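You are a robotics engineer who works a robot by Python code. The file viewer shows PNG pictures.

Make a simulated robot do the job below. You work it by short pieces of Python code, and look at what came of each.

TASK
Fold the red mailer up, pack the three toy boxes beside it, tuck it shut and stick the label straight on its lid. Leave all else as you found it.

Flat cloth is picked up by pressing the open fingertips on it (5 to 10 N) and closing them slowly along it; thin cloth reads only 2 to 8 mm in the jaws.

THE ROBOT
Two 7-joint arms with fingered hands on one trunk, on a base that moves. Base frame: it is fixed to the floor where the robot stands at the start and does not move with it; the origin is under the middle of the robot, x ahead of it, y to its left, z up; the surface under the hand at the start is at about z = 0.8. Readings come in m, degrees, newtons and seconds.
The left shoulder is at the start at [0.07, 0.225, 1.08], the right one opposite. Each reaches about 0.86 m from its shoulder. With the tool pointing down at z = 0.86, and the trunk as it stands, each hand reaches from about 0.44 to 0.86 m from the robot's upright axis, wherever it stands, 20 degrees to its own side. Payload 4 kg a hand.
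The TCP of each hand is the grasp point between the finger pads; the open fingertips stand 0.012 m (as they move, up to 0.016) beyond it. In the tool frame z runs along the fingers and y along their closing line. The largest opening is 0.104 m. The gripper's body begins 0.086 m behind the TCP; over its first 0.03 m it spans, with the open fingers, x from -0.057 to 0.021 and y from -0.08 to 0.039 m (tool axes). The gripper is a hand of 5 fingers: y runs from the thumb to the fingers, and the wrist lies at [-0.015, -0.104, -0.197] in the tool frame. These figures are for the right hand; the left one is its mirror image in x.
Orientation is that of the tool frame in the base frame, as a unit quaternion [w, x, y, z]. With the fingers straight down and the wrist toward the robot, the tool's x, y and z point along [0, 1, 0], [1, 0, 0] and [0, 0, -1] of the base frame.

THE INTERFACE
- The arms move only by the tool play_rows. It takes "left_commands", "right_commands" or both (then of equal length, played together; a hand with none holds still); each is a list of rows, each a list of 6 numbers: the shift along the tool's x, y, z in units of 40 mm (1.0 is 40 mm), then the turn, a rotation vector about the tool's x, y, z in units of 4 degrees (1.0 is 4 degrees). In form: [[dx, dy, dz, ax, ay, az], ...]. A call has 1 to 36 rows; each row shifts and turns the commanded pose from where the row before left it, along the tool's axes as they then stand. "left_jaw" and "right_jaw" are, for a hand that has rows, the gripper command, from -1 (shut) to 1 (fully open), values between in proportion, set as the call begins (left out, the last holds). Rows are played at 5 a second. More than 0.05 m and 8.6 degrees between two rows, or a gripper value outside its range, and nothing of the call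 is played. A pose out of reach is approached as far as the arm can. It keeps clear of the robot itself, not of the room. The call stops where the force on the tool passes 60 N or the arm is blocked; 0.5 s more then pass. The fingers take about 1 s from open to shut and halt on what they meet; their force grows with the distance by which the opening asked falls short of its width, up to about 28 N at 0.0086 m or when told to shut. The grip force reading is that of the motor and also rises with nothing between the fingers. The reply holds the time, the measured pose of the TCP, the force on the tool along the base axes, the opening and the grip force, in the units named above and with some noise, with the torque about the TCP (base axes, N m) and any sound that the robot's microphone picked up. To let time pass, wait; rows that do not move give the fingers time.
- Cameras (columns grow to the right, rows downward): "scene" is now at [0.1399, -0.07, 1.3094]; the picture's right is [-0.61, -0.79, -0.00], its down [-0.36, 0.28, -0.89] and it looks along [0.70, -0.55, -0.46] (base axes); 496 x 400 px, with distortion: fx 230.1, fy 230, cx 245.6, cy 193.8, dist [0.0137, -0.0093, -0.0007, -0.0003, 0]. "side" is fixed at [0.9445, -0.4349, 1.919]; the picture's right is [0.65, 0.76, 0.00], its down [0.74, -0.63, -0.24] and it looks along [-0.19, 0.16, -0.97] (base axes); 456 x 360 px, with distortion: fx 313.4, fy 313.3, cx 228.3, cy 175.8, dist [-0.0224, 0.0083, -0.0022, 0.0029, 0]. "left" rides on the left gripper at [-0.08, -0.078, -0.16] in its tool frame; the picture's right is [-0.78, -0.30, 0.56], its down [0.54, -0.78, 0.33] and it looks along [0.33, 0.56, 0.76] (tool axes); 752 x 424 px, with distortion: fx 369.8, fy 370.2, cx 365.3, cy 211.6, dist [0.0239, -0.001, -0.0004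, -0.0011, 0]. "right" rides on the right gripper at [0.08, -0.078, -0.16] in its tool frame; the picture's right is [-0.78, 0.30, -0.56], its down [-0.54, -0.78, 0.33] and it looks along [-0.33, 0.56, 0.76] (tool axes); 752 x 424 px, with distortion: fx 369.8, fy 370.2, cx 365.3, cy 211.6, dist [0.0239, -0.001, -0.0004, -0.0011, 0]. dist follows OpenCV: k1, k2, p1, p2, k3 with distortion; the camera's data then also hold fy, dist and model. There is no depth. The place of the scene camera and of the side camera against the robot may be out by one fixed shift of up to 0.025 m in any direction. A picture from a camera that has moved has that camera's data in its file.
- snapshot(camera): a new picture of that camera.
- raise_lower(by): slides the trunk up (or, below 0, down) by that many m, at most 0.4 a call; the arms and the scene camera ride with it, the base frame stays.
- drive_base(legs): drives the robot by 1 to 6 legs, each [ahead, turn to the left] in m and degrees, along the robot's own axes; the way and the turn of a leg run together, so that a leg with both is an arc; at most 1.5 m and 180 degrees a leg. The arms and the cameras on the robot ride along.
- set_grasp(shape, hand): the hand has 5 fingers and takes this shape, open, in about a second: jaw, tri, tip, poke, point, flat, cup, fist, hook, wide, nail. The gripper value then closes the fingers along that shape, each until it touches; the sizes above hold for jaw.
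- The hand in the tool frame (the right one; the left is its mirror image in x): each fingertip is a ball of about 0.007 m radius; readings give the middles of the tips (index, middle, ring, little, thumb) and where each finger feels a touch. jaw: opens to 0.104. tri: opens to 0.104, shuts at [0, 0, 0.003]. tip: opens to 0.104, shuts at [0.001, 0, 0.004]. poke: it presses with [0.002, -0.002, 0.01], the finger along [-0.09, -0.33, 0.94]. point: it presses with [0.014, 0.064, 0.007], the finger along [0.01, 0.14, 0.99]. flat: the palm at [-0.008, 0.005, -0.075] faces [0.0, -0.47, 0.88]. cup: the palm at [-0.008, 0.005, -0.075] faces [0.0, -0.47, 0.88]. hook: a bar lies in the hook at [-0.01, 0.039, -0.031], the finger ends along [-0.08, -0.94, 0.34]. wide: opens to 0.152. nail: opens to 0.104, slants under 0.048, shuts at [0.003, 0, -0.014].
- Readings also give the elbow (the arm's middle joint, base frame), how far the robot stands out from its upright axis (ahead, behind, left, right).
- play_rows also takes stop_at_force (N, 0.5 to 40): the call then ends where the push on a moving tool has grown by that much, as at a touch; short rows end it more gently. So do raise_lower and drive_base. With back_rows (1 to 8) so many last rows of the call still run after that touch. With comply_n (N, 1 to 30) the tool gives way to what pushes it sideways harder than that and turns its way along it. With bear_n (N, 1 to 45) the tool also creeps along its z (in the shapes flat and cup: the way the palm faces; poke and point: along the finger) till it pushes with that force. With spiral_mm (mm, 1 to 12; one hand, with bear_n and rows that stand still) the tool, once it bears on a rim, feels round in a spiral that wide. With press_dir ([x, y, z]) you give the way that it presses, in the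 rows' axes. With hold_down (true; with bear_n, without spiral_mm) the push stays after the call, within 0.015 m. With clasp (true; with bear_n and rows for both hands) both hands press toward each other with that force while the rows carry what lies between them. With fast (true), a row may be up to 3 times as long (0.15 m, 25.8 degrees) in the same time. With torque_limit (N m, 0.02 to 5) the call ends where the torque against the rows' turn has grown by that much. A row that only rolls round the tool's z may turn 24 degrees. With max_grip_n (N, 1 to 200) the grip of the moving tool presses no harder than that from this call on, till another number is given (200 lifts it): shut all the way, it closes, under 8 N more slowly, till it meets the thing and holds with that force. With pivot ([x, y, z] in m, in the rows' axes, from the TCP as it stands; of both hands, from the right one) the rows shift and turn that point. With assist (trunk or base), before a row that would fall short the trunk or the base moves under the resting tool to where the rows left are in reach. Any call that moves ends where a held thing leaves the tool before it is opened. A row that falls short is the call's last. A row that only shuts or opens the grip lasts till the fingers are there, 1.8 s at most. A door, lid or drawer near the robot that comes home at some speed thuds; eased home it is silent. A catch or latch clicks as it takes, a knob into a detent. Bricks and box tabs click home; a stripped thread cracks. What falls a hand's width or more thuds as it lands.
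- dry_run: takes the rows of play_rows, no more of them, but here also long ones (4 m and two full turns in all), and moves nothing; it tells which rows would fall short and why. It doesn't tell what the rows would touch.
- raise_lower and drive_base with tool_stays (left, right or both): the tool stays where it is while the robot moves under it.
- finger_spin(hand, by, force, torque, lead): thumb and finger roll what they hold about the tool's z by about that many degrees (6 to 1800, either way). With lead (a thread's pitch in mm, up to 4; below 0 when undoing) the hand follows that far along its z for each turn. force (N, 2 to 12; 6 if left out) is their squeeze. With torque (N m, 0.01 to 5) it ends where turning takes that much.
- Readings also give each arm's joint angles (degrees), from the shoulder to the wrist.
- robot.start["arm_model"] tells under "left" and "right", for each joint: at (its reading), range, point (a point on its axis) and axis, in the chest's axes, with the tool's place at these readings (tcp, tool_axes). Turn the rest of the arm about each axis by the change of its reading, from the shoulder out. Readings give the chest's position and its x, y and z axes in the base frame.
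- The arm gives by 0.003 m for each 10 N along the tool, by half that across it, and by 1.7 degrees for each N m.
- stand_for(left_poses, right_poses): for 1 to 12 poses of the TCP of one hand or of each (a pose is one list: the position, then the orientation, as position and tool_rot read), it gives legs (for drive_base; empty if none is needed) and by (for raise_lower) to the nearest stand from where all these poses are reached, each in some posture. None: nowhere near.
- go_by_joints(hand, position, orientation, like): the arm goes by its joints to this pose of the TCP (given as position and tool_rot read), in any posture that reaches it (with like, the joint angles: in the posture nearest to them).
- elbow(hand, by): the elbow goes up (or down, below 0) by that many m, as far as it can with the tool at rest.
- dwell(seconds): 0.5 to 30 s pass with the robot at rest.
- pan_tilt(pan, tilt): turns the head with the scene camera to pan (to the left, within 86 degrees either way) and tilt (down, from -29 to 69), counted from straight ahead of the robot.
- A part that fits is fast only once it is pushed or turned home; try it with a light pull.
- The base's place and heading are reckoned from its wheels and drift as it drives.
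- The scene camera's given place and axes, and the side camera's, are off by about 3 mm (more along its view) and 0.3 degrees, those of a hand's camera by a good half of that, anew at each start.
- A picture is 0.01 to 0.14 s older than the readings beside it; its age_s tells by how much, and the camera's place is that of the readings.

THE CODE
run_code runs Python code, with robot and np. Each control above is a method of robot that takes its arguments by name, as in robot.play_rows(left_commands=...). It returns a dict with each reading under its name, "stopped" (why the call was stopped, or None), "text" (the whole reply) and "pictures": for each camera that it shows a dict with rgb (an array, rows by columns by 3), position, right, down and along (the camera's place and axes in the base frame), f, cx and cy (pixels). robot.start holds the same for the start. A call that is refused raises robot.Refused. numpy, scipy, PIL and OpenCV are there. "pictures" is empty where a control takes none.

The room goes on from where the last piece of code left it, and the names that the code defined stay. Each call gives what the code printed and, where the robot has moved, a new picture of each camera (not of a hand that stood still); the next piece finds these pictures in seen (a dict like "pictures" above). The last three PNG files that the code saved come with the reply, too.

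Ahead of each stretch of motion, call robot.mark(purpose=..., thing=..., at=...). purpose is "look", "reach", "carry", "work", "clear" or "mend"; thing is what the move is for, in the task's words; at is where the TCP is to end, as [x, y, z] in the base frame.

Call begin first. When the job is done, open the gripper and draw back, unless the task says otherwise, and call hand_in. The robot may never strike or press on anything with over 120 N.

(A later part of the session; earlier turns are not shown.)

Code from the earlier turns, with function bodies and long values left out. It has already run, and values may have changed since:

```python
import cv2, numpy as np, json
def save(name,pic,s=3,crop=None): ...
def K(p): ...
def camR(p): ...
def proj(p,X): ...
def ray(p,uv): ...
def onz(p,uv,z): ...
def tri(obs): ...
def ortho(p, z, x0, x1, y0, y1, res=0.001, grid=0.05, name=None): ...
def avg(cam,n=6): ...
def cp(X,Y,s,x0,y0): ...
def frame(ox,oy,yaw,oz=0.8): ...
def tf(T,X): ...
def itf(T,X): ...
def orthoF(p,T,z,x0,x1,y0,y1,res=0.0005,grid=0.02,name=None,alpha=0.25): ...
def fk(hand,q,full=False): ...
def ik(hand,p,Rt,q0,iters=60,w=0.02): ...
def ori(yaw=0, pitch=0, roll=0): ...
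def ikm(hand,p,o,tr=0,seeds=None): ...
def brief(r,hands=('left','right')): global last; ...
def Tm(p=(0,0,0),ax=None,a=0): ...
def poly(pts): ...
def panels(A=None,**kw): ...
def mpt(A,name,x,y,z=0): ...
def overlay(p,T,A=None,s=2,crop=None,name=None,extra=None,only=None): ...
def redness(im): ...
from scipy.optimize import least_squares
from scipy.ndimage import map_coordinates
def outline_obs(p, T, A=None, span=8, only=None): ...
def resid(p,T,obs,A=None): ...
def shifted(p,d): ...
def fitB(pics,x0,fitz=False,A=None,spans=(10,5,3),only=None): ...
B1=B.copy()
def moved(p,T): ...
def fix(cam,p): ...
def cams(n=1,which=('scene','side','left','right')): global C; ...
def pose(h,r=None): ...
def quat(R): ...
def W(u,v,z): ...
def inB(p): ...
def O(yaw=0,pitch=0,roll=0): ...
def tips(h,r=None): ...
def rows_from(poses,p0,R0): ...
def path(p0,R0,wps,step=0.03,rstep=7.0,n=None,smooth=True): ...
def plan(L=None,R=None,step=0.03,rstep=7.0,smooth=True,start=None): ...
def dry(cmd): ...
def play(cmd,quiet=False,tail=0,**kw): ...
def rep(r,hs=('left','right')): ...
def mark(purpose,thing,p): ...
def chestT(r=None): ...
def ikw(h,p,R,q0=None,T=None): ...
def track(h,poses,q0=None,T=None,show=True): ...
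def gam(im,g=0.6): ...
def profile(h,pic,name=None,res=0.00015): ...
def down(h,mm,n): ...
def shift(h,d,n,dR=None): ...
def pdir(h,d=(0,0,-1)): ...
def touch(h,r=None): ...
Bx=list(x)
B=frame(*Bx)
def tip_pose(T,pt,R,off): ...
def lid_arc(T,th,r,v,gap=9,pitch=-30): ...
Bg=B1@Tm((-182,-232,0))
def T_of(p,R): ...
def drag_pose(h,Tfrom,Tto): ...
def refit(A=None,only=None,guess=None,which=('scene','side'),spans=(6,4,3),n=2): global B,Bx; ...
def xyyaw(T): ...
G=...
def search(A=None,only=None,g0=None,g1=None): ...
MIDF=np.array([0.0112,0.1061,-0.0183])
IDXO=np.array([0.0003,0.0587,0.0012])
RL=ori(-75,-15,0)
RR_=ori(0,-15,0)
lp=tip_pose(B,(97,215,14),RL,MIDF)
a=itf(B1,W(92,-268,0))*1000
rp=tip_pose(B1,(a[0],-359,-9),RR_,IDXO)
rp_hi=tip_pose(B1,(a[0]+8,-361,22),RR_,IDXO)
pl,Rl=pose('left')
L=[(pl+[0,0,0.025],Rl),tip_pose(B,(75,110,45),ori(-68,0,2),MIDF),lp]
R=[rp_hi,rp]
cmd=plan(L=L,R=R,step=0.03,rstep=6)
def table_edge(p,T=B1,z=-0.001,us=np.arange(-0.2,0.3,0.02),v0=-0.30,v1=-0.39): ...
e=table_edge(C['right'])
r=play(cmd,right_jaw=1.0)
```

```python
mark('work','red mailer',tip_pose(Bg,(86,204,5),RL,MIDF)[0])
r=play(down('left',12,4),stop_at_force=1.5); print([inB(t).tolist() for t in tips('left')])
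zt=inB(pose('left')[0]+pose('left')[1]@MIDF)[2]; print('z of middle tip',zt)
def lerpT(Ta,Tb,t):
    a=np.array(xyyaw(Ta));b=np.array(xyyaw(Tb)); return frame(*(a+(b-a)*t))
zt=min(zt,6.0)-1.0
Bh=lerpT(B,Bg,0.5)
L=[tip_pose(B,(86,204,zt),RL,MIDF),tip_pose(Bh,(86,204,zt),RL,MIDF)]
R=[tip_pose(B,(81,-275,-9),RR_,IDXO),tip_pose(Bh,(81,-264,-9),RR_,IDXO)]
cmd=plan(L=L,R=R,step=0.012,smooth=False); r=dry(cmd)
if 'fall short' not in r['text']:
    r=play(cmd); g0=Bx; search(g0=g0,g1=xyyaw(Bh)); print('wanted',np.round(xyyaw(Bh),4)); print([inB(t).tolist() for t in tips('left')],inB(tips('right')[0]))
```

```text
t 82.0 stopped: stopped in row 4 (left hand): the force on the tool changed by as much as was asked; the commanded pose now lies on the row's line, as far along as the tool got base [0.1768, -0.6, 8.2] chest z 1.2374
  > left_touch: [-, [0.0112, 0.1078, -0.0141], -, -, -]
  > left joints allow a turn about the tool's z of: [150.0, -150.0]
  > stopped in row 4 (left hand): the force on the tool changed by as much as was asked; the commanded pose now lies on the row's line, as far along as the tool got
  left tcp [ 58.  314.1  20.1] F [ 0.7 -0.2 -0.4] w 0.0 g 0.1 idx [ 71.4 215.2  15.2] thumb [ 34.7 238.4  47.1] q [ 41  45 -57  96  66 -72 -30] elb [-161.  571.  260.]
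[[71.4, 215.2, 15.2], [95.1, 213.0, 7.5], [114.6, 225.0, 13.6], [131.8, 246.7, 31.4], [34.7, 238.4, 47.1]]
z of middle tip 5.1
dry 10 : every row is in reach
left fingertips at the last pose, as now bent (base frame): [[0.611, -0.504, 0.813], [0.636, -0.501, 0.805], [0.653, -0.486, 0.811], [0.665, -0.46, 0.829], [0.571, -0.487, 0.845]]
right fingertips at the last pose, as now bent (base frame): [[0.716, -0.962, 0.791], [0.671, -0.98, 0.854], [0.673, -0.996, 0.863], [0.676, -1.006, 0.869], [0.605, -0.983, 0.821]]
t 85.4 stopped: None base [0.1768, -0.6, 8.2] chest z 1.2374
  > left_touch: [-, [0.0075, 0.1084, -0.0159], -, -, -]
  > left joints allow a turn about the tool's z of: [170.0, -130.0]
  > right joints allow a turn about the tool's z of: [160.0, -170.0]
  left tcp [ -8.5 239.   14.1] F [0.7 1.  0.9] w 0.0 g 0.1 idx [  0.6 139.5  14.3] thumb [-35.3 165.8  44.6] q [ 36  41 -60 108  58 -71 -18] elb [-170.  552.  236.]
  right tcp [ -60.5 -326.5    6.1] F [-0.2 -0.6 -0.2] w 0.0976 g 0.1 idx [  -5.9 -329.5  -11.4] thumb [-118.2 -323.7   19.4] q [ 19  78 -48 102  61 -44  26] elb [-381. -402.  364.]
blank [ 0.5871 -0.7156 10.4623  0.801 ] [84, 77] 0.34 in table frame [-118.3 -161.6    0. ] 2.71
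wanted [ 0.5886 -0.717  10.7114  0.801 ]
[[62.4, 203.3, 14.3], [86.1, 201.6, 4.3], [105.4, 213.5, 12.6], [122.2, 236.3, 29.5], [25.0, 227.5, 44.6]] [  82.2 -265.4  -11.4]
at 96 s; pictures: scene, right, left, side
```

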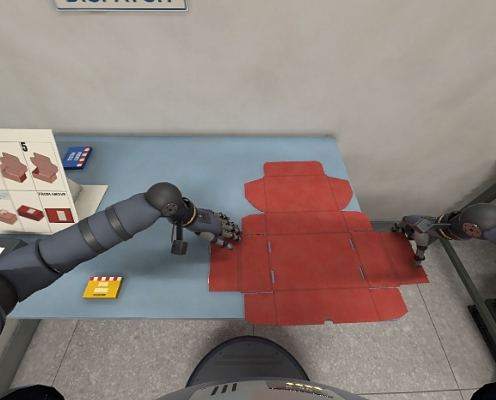

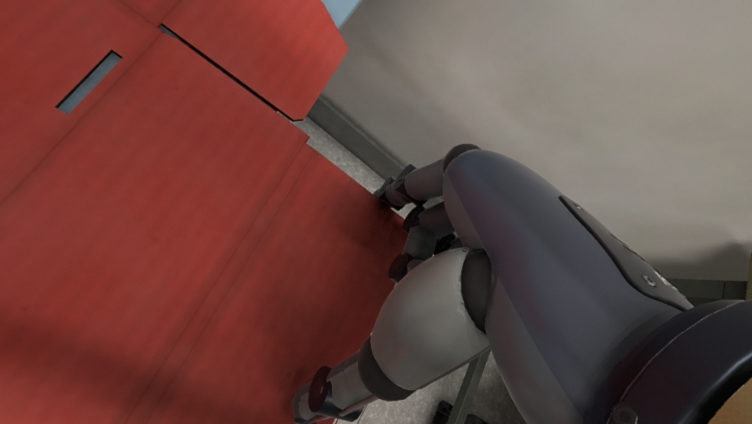

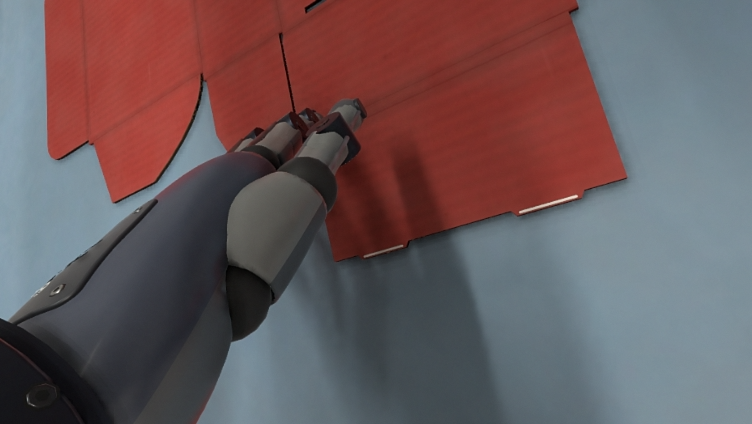

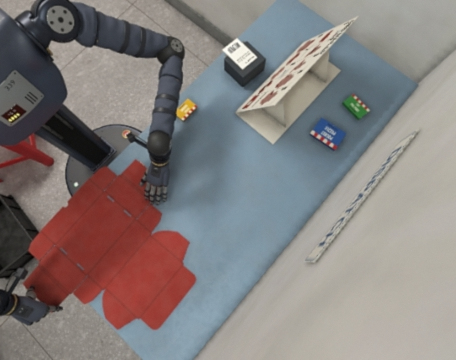

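```python
def outline_obs(p,T,A=None,span=8,only=None):
    f=p['rgb'].astype(np.float32); bl=f[...,2]-f[...,0]; br=f.mean(2); obs=[]
    for k,(Tp,pl) in panels(A).items():
        if k[0]=='d' or (only and k not in only): continue
        TT=T@Tp
        for i in range(len(pl)):
            a,b=pl[i],pl[(i+1)%len(pl)]; Ln=np.linalg.norm(b-a)
            if Ln<0.02: continue
            ts=np.arange(0.008,Ln-0.007,0.008)/Ln; xs=a+(b-a)*ts[:,None]
            if not len(ts): continue
            U=proj(p,tf(TT,xs)); U2=proj(p,tf(TT,xs+(b-a)*0.01))
            for x,u0,u1 in zip(xs,U,U2):
                if u0.min()<span+2 or u0[0]>bl.shape[1]-span-3 or u0[1]>bl.shape[0]-span-3: continue
                d=u1-u0; d/=np.linalg.norm(d); n=np.array([-d[1],d[0]])
                ss=np.arange(-span,span+0.01,0.25); pts=u0+ss[:,None]*n
                v=map_coordinates(bl,[pts[:,1],pts[:,0]],order=1)
                if v[0]>v[-1]: v=v[::-1];ss=ss[::-1];pts=pts[::-1]
                if v[0]>-55 or v[-1]<-22 or br[int(pts[-1,1]),int(pts[-1,0])]<85: continue
                th=(v[0]+v[-1])/2; c=np.where((v[:-1]<th)&(v[1:]>=th))[0]
                if len(c)!=1: continue
                j=c[0]; s0=ss[j]+(ss[j+1]-ss[j])*(th-v[j])/(v[j+1]-v[j])
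                obs.append((k,x,u0+s0*n,n))
    return obs
L=[tip_pose(Bg,(86,203,zt),RL,MIDF)]
R=[tip_pose(Bg,(82,-255,-10),RR_,IDXO)]
cmd=plan(L=L,R=R,step=0.013,smooth=False); r=dry(cmd)
if 'fall short' not in r['text']:
    r=play(cmd); refit(guess=xyyaw(Bg),spans=(5,3)); print('wanted',np.round(xyyaw(Bg),4))
    overlay(C['scene'],B,s=4,crop=(200,150,496,400),name='a.png');
```

```text
dry 8 : every row is in reach
left fingertips at the last pose, as now bent (base frame): [[0.567, -0.582, 0.812], [0.591, -0.581, 0.804], [0.609, -0.566, 0.81], [0.622, -0.541, 0.828], [0.528, -0.563, 0.844]]
right fingertips at the last pose, as now bent (base frame): [[0.648, -1.037, 0.791], [0.602, -1.052, 0.854], [0.603, -1.068, 0.863], [0.605, -1.079, 0.869], [0.536, -1.052, 0.821]]
t 100.6 stopped: None base [0.1768, -0.6, 8.2] chest z 1.2374
  > left_touch: [-, [0.0092, 0.1075, -0.0147], -, -, -]
  > left joints allow a turn about the tool's z of: [190.0, -120.0]
  > right joints allow a turn about the tool's z of: [160.0, 0.0]
  left tcp [ -3.8 233.2  13.8] F [ 0.8 -0.   2.5] w 0.0 g 0.0 idx [  6.5 133.9  13.4] thumb [-29.9 159.6  43.6] q [ 34  33 -65 114  48 -76  -8] elb [-125.  568.  206.]
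  right tcp [ -54.5 -323.8    7.4] F [0.5 0.3 0.4] w 0.0976 g 0.0 idx [ 3.000e-01 -3.267e+02 -9.900e+00] thumb [-112.2 -321.2   20.5] q [  9  94 -55 105  65 -24  30] elb [-318. -370.  452.]
blank [ 0.5324 -0.7913  7.5548  0.801 ] [109, 79] 0.45 in table frame [-182.7 -229.3    0. ] -0.2
wanted [ 0.5334 -0.7939  7.75    0.801 ]
at 105 s; pictures: scene, right, left, side, a.png
```

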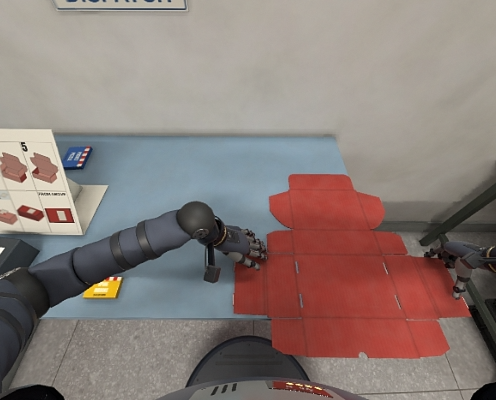

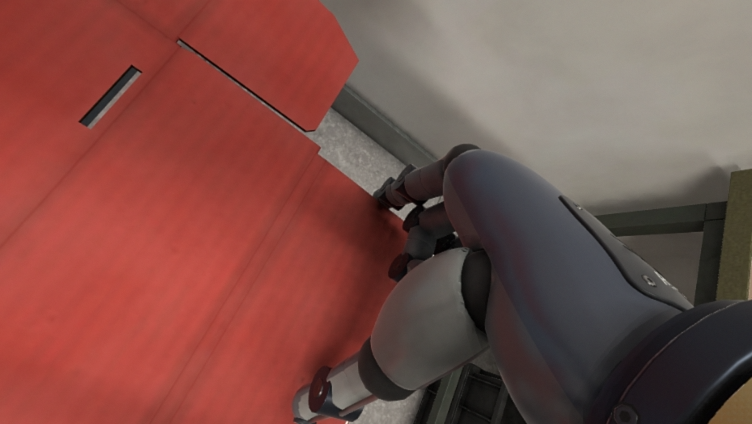

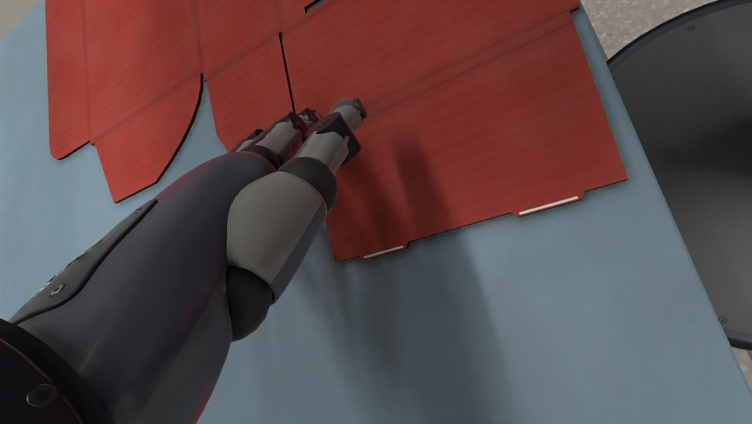

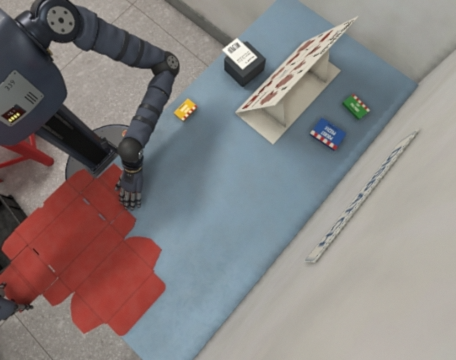

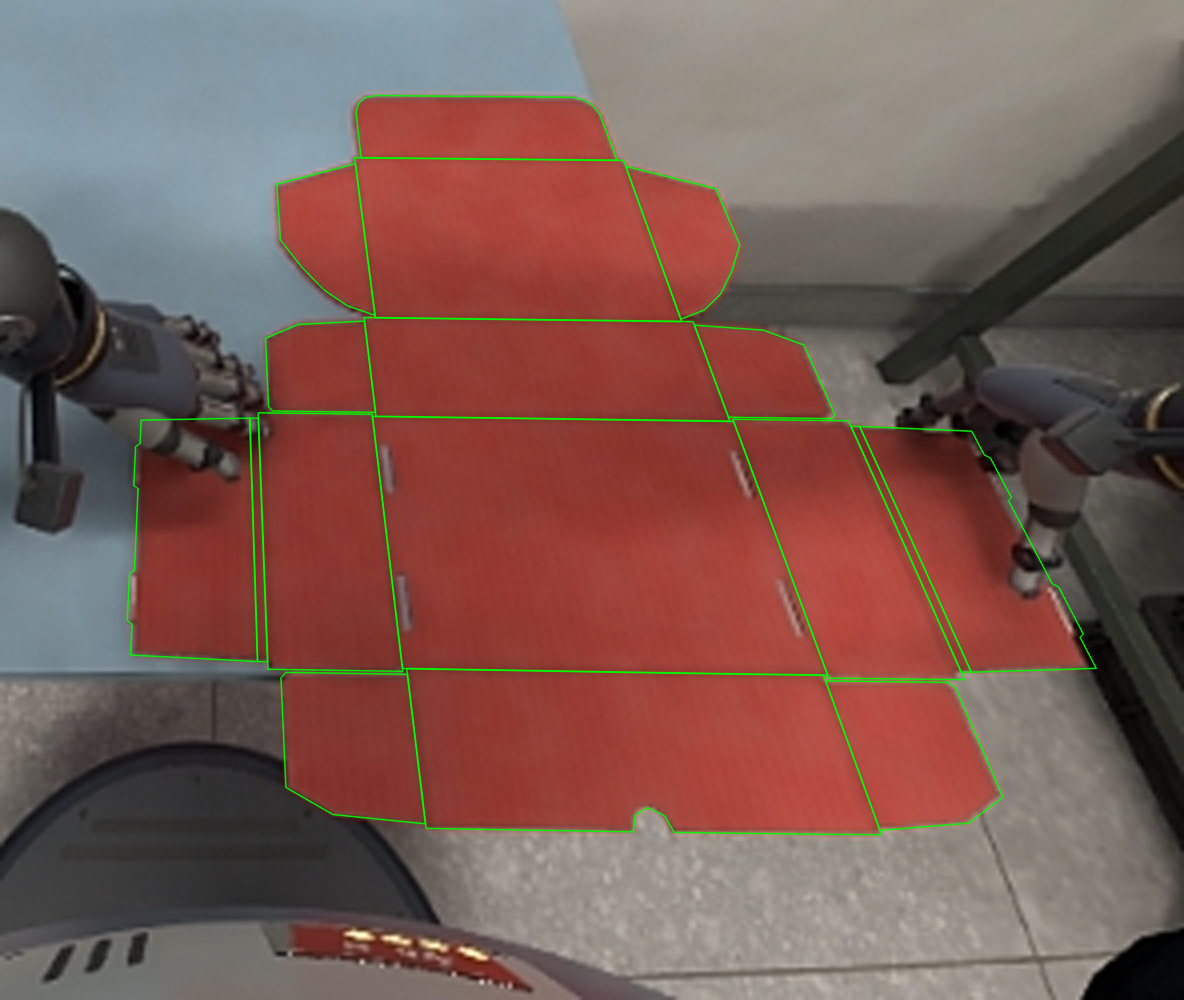

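```python
RH=ori(-75,18,4.5)
lp=tip_pose(B,(-3,15,13),RH,MIDF)
IDX=np.array([0.0017,0.0292,-0.0125]); RK=ori(0,-30,10)
rp=tip_pose(B,(320,-135,-12),RK,IDX)
mark('reach','red mailer lid and back wall',rp[0])
pl,Rl=pose('left'); pr_,Rr=pose('right')
L=[tip_pose(B,(88,205,25),RL,MIDF),tip_pose(B,(40,100,35),ori(-75,3,2),MIDF),lp]
R=[(pr_+B[:3,:3]@[0.012,0,0.035],Rr),tip_pose(B,(230,-200,50),ori(0,-24,6),IDX),tip_pose(B,(322,-138,30),RK,IDX)]
cmd=plan(L=L,R=R,step=0.028,rstep=6); r=dry(cmd)
if 'fall short' not in r['text']:
    r=play({k:v[:3] for k,v in cmd.items()})
    if not r['stopped']:
        r=play({k:v[3:] for k,v in cmd.items()},right_jaw=-0.15)
        print([inB(t).tolist() for t in tips('left')]); print([inB(t).tolist() for t in tips('right')])
        cams(2); overlay(C['right'],B,s=2,name='a.png',extra=tips('right'));
```

```text
dry 12 : every row is in reach
left fingertips at the last pose, as now bent (base frame): [[0.498, -0.774, 0.814], [0.524, -0.775, 0.813], [0.54, -0.759, 0.817], [0.551, -0.728, 0.823], [0.454, -0.743, 0.82]]
right fingertips at the last pose, as now bent (base frame): [[0.887, -0.881, 0.803], [0.861, -0.906, 0.874], [0.865, -0.923, 0.879], [0.869, -0.935, 0.883], [0.788, -0.904, 0.861]]
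t 108.0 stopped: None base [0.1768, -0.6, 8.2] chest z 1.2374
  > left joints allow a turn about the tool's z of: [190.0, -120.0]
  > right joints allow a turn about the tool's z of: [160.0, -170.0]
  left tcp [ 38.6 284.   29.3] F [-0.1  0.3 -0.8] w 0.0 g 0.0 idx [ 52.1 185.6  39.6] thumb [ 14.1 213.   66.2] q [ 32  34 -63 118  49 -72  -9] elb [-99. 634. 206.]
  right tcp [  68.8 -252.8   47.4] F [ 0.5 -0.3  0.3] w 0.0976 g 0.0 idx [ 122.9 -252.5   27.9] thumb [  11.7 -253.5   62.9] q [ 13  91 -46 102  78 -38  18] elb [-231. -319.  434.]
t 110.7 stopped: None base [0.1768, -0.6, 8.2] chest z 1.2374
  > left joints allow a turn about the tool's z of: [160.0, -50.0]
  > right joints allow a turn about the tool's z of: [70.0, -20.0]
  left tcp [-37.2 108.  -39.3] F [0.1 0.2 0.5] w 0.0 g 0.0 idx [-31.6  23.1  13.1] thumb [-71.9  58.4  18.6] q [ 12  19 -71 106  20 -37  -8] elb [-184.  553.  125.]
  right tcp [ 291.8 -141.8   32. ] F [-0.3 -0.1  0.4] w 0.0431 g 0.1 idx [ 323.7 -140.9   29.5] thumb [ 273.2 -145.    59.4] q [ 58  34 -46  38  66 -77  -5] elb [  -3. -158.  297.]
[[-31.6, 23.1, 13.1], [-6.2, 17.2, 11.2], [11.7, 32.1, 15.8], [26.8, 60.8, 22.2], [-71.9, 58.4, 18.6]]
[[323.7, -140.9, 29.5], [311.5, -158.0, 72.4], [313.0, -175.3, 78.4], [315.8, -186.6, 81.6], [273.2, -145.0, 59.4]]
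at 111 s; pictures: scene, right, left, side, a.png
```

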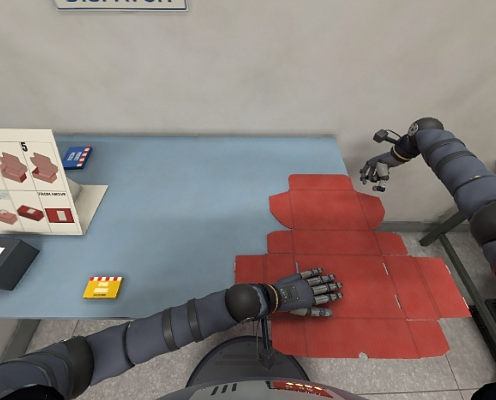

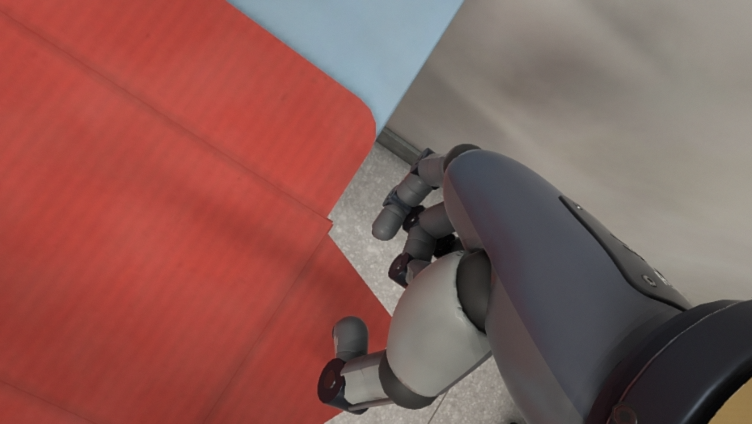

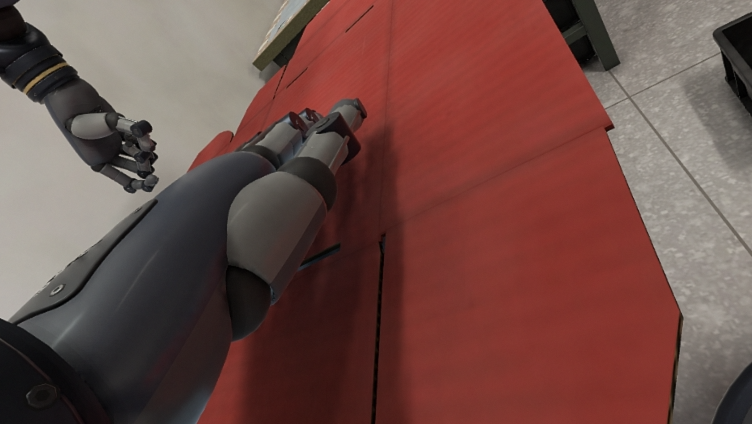

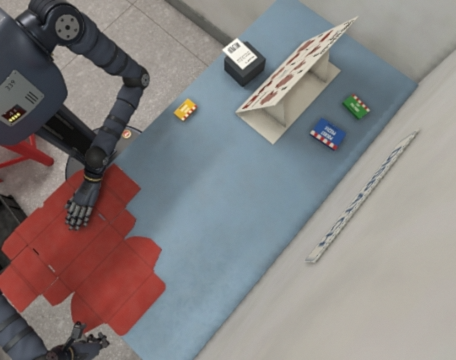

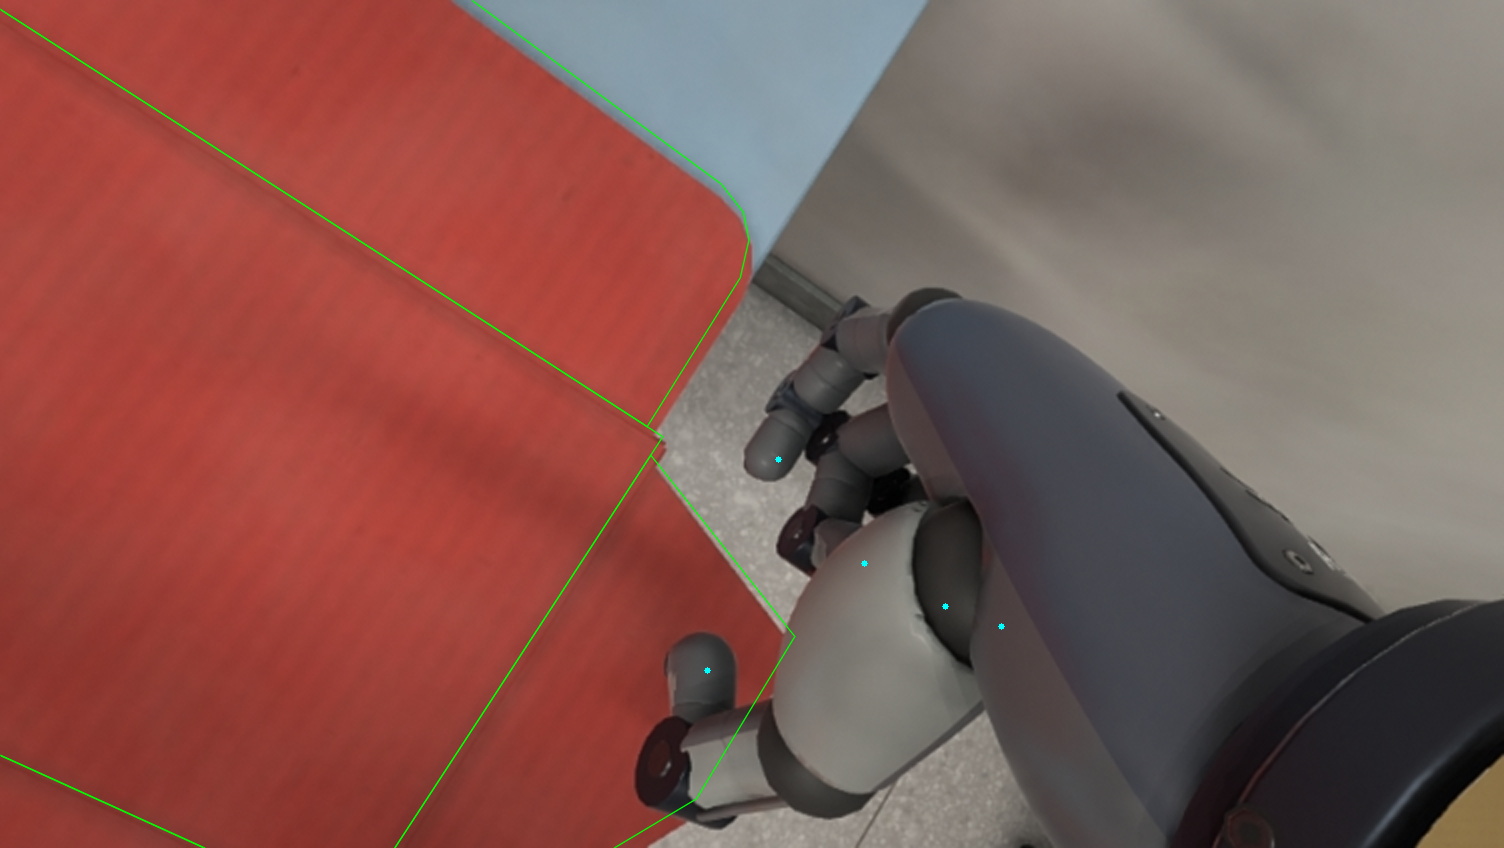

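```python
mark('work','red mailer back wall',W(240,-135,140))
r=play(down('left',6,2),bear_n=12,press_dir=pdir('left'),tail=4,hold_down=True); print([inB(t).tolist() for t in tips('left')])
def lid_arc(T,th,r=207,v=-134,gap=9,pitch=-30):
    t=np.radians(th); return tip_pose(T,(79+r*np.cos(t)+gap*np.sin(t),v,1+r*np.sin(t)-gap*np.cos(t)),ori(0,pitch,10),IDX)
R=[tip_pose(B,(320,-136,0),RK,IDX),tip_pose(B,(315,-135,-13),RK,IDX),tip_pose(B,(292,-134,-13),RK,IDX),tip_pose(B,(286,-134,-8),RK,IDX)]+[lid_arc(B,t) for t in (5,10,20,30,40)]
cmd=plan(R=R,step=0.012); r=dry(cmd)
if 'fall short' not in r['text']:
    r=play(cmd,tail=2); cams(2)
    overlay(C['right'],B,dict(back=40),s=2,name='a.png',extra=tips('right')); overlay(C['scene'],B,dict(back=40),s=4,crop=(200,100,496,380),name='b.png');
```

```text
t 112.4 stopped: None base [0.1768, -0.6, 8.2] chest z 1.2379
  > left_mean force: [-0.3, 0.99, 9.3]
  > left_still pressing with: 12
  > left_touch: [[-0.0114, 0.0971, -0.0228], [0.0104, 0.1061, -0.0191], -, -, -]
  > right_mean force: [0.03, 0.17, 0.19]
  > left joints allow a turn about the tool's z of: [150.0, -50.0]
  left tcp [-36.9 105.  -52.1] F [ 0.7 -1.3 10.6] w 0.0 g 0.0 idx [-31.5  21.    5.1] thumb [-71.7  56.9   8. ] q [ 12  20 -72 103  22 -31  -9] elb [-183.  557.  128.]
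[[-31.5, 21.0, 5.1], [-6.3, 15.8, 5.8], [12.0, 31.0, 7.8], [26.8, 60.2, 11.5], [-71.7, 56.9, 8.0]]
dry 19 : every row is in reach
right fingertips at the last pose, as now bent (base frame): [[0.79, -0.894, 0.928], [0.781, -0.913, 0.971], [0.785, -0.93, 0.976], [0.788, -0.942, 0.98], [0.741, -0.906, 0.957]]
t 117.2 stopped: None base [0.1768, -0.6, 8.2] chest z 1.2378
  > left_mean force: [-1.89, 0.18, 11.93]
  > left_still pressing with: 12
  > left_touch: [[-0.012, 0.0945, -0.021], [0.0108, 0.1048, -0.0151], -, -, -]
  > right_mean force: [3.89, -1.9, 0.88]
  > right_touch: [[0.002, 0.0242, -0.0158], [-0.0087, 0.0227, -0.0238], -, -, -]
  > right joints allow a turn about the tool's z of: [120.0, -70.0]
  right tcp [ 210.3 -138.2  130.6] F [ 3.2 -1.7 -0.3] w 0.0431 g 0.0 idx [ 241.2 -137.3  128.6] thumb [ 191.5 -141.5  157.9] q [ 49  55 -43  79  74 -88  15] elb [ -85. -250.  322.]
at 117 s; pictures: scene, right, left, side, a.png, b.png
```

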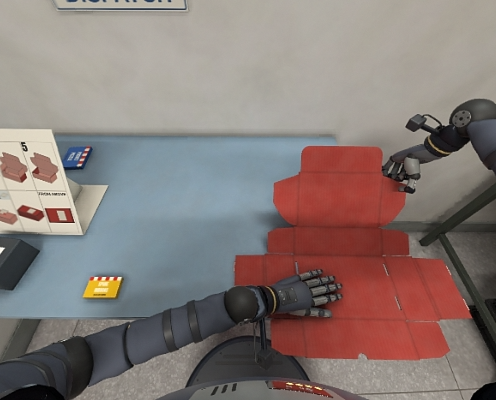

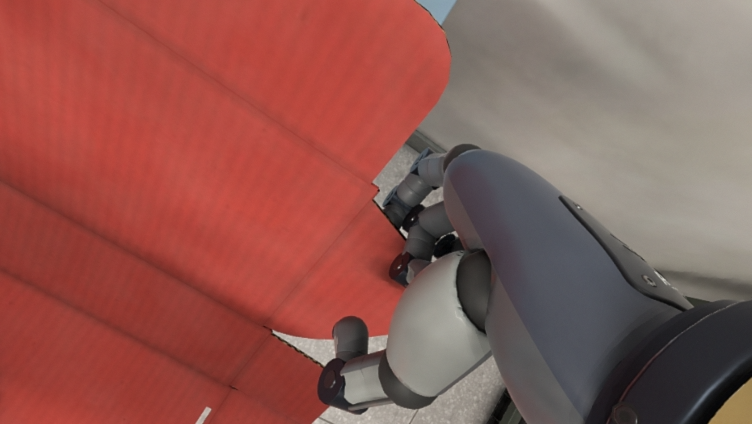

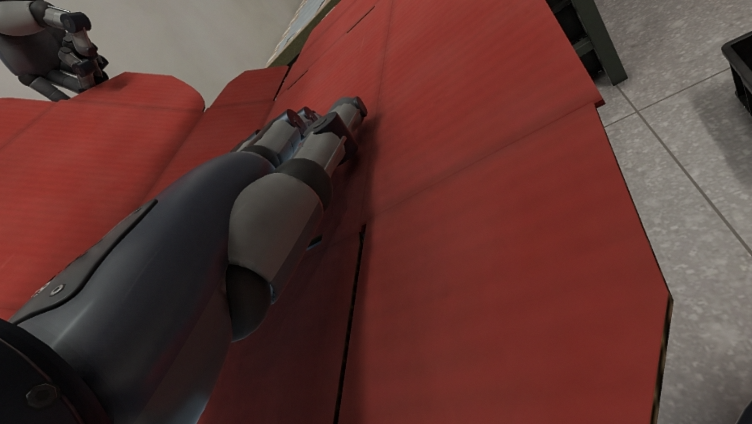

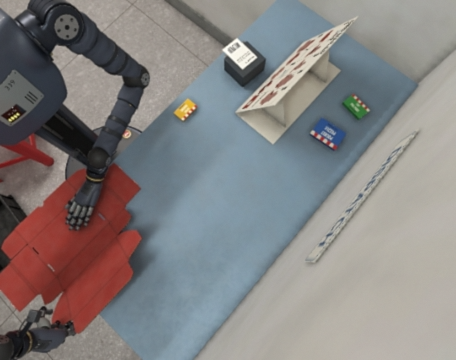

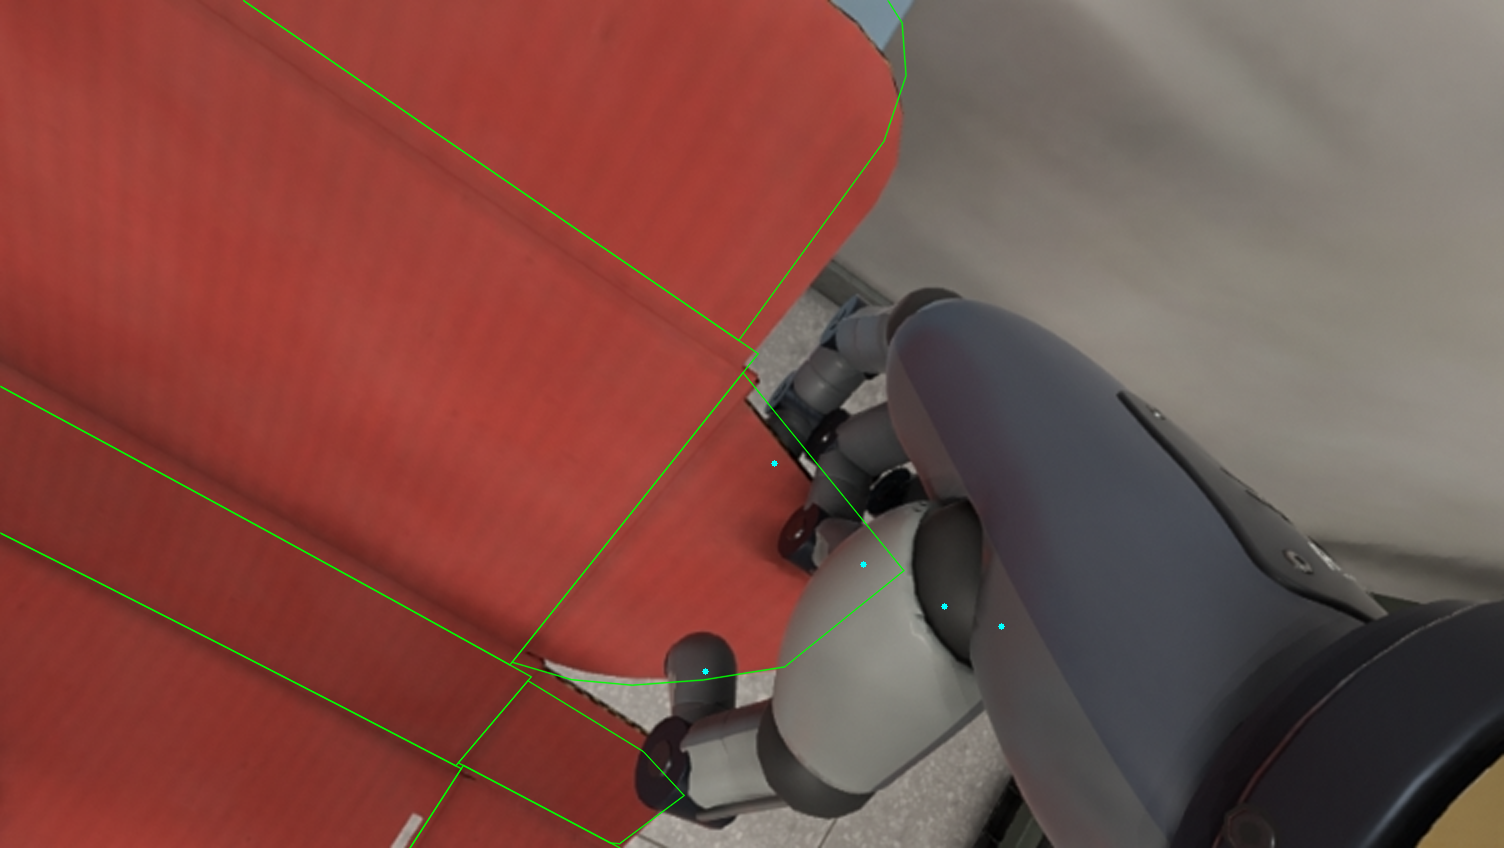

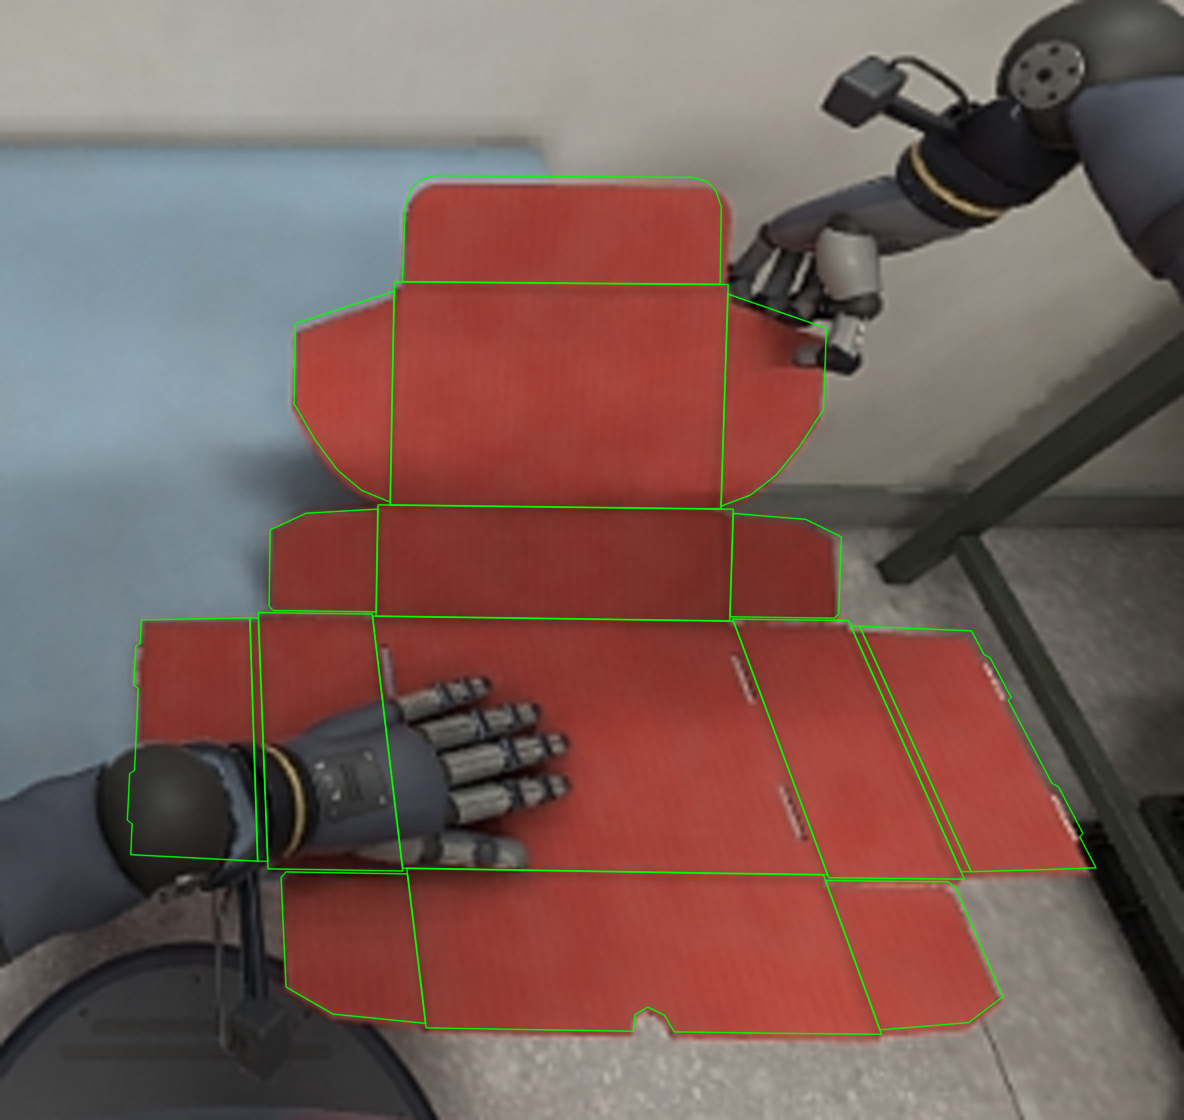

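```python
def lid_arc2(T,th,r=200,v=-136,gap=9,pitch=-30):
    t=np.radians(th); return tip_pose(T,(78+r*np.cos(t)+gap*np.sin(t),v,1+r*np.sin(t)-gap*np.cos(t)),ori(0,pitch,10),IDXO)
mark('work','red mailer back wall',lid_arc2(B,116)[0])
R=[lid_arc(B,46,r=212)]+[lid_arc2(B,t,r) for t,r in ((50,206),(60,202),(70,200),(80,200),(90,200),(100,200),(108,200),(116,200))]
cmd=plan(R=R,step=0.016); r=dry(cmd)
def fitA(pics,A,keys,fitpose=False,spans=(8,5,3),only=None):
    global B,Bx
    A=dict(A); x=np.array(Bx[:3],float)
    for sp in spans:
        T=frame(*x,0.801); Ob=[outline_obs(p,T,A,sp,only) for p in pics]
        y0=np.array([A.get(k,0) for k in keys]+(list(x) if fitpose else []),float)
        def f(y):
            a=dict(A);a.update(zip(keys,y)); TT=frame(*y[len(keys):],0.801) if fitpose else T
            return np.concatenate([resid(p,TT,o,a) for p,o in zip(pics,Ob) if o]+[(y-y0)[:len(keys)]*0.02])
        s=least_squares(f,y0,loss='soft_l1',f_scale=0.5,x_scale=[1]*len(keys)+([.001,.001,.2] if fitpose else []),max_nfev=15)
        A.update(zip(keys,s.x.round(1).tolist()))
        if fitpose: x=s.x[len(keys):]
    if fitpose: Bx=list(x)+[0.801];B=frame(*Bx)
    from collections import Counter
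    print({k:A[k] for k in keys},'n',dict(Counter(o[0] for ob in Ob for o in ob)),'sd',round(np.std(s.fun),2),'pose',(itf(B1,B[:3,3])*1000).round(1)[:2],round(Bx[2]-7.75,2))
    return A
if 'fall short' not in r['text']:
    r=play(cmd,tail=3,right_jaw=1.0); cams(2)
    overlay(C['right'],B,dict(back=110,lid=8),s=2,name='a.png',extra=tips('right')); overlay(C['scene'],B,dict(back=110,lid=8),s=3,crop=(200,60,496,400),name='b.png');
```

```text
dry 19 : every row is in reach
right fingertips at the last pose, as now bent (base frame): [[0.531, -0.932, 1.013], [0.522, -0.951, 1.055], [0.526, -0.968, 1.06], [0.529, -0.98, 1.064], [0.482, -0.944, 1.041]]
t 122.8 stopped: None base [0.1768, -0.6, 8.2] chest z 1.2379
  > left_mean force: [-1.33, 0.34, 10.92]
  > left_still pressing with: 12
  > left_touch: [[-0.0124, 0.0947, -0.0206], [0.0096, 0.1054, -0.0158], -, -, -]
  > right_mean force: [0.92, 0.67, 0.17]
  > right_touch: [[0.0002, 0.0463, 0.0102], -, -, -, -]
  > right joints allow a turn about the tool's z of: [60.0, -130.0]
  right tcp [ -50.  -140.6  214. ] F [0.9 0.9 1. ] w 0.0914 g 0.1 idx [  -8.5 -135.5  185.7] thumb [-102.9 -146.   241. ] q [ 36 116 -52 133 105 -57  21] elb [-315. -291.  550.]
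at 128 s; pictures: scene, right, side, a.png, b.png
```

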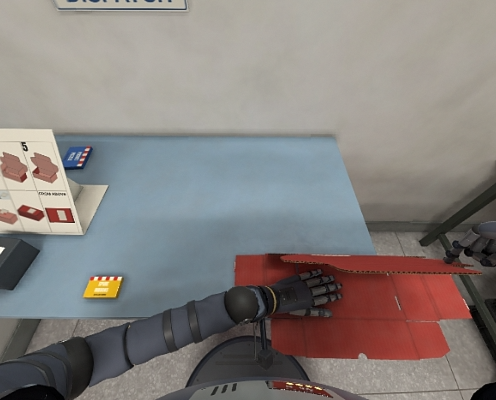

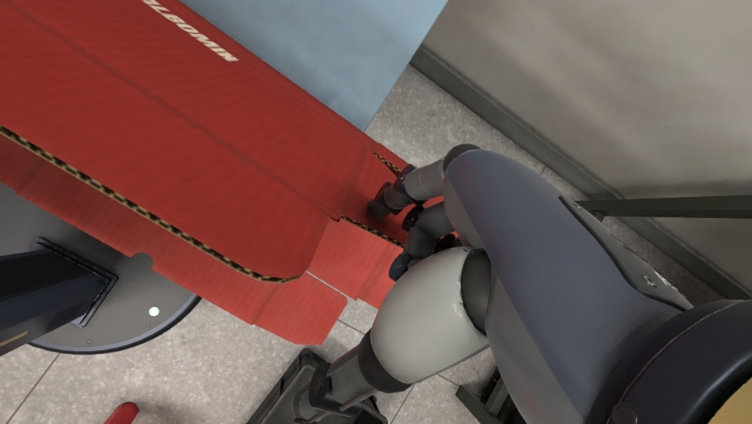

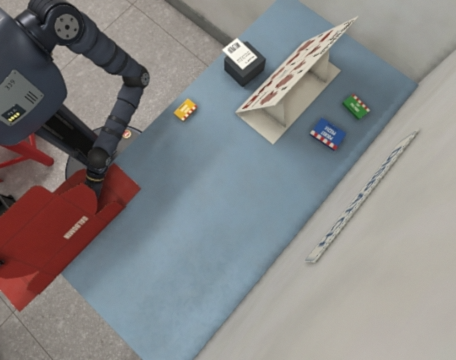

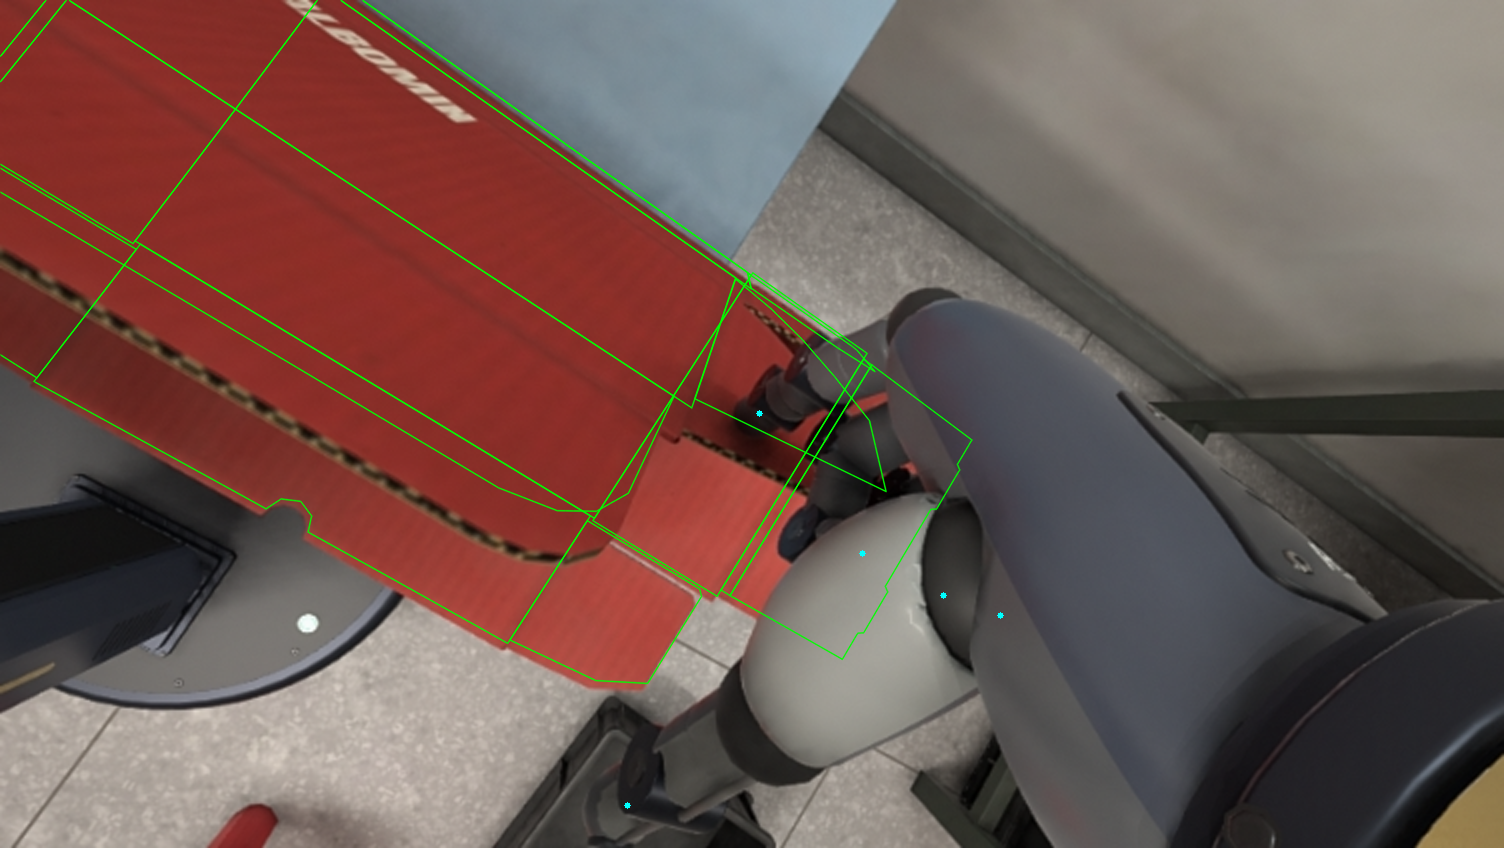

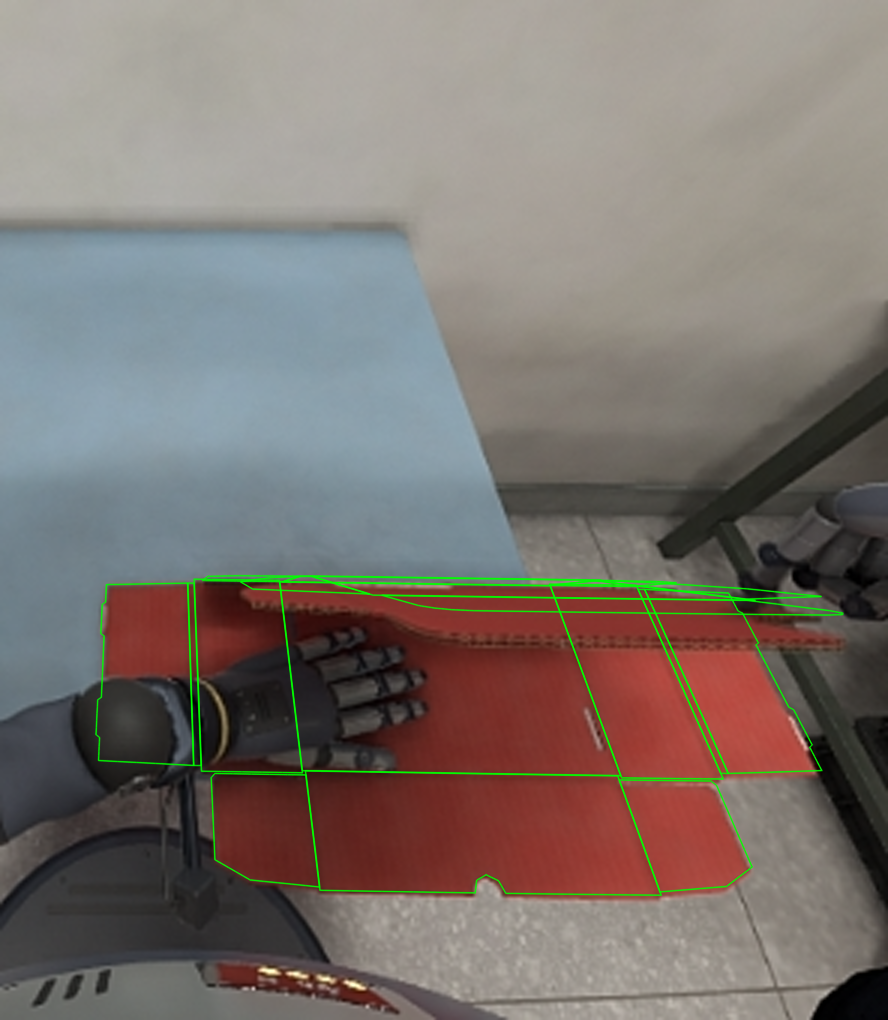

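```python
A=fitA([C['right'],C['scene'],C['side']],dict(back=113,lid=8),['back','lid','oR'],True,(10,6,4,3))
overlay(C['right'],B,A,s=2,name='a.png')
mark('clear','red mailer back wall',lid_arc2(B,78)[0])
R=[lid_arc2(B,t) for t in (105,92,78)]
cmd=plan(R=R,step=0.016); r=play(cmd,tail=3); cams(2)
overlay(C['right'],B,dict(back=90),s=2,name='b.png',extra=tips('right')); overlay(C['scene'],B,dict(back=90),s=3,crop=(200,60,496,400),name='c.png');
```

```text
{'back': 105.9, 'lid': 11.0, 'oR': -0.9} n {'base': 89, 'front': 44, 'back': 129, 'lid': 58, 'efR': 21, 'ebR': 45, 'oR': 23, 'iR': 35, 'tuck': 33, 'efL': 5, 'ebL': 18, 'oL': 14, 'iL': 31} sd 0.58 pose [-185.3 -229.7] -0.59
t 131.4 stopped: None base [0.1768, -0.6, 8.3] chest z 1.2379
  > left_mean force: [-0.7, 1.13, 10.73]
  > left_still pressing with: 12
  > left_touch: [[-0.0115, 0.0962, -0.0222], [0.0099, 0.1056, -0.0156], [0.0323, 0.0958, -0.0171], -, -]
  > right_mean force: [0.17, -0.4, 0.45]
  > right_touch: [[0.0033, 0.0446, -0.0131], -, -, -, -]
  > right joints allow a turn about the tool's z of: [140.0, -100.0]
  right tcp [  76.5 -142.1  223. ] F [ 0.1  0.7 -1.2] w 0.0989 g 0.1 idx [ 125.2 -137.   192.7] thumb [  23.7 -147.7  250.2] q [ 35  83 -30 112  92 -85  27] elb [-200. -316.  409.]
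at 131 s; pictures: scene, right, left, side, a.png, b.png, c.png
```

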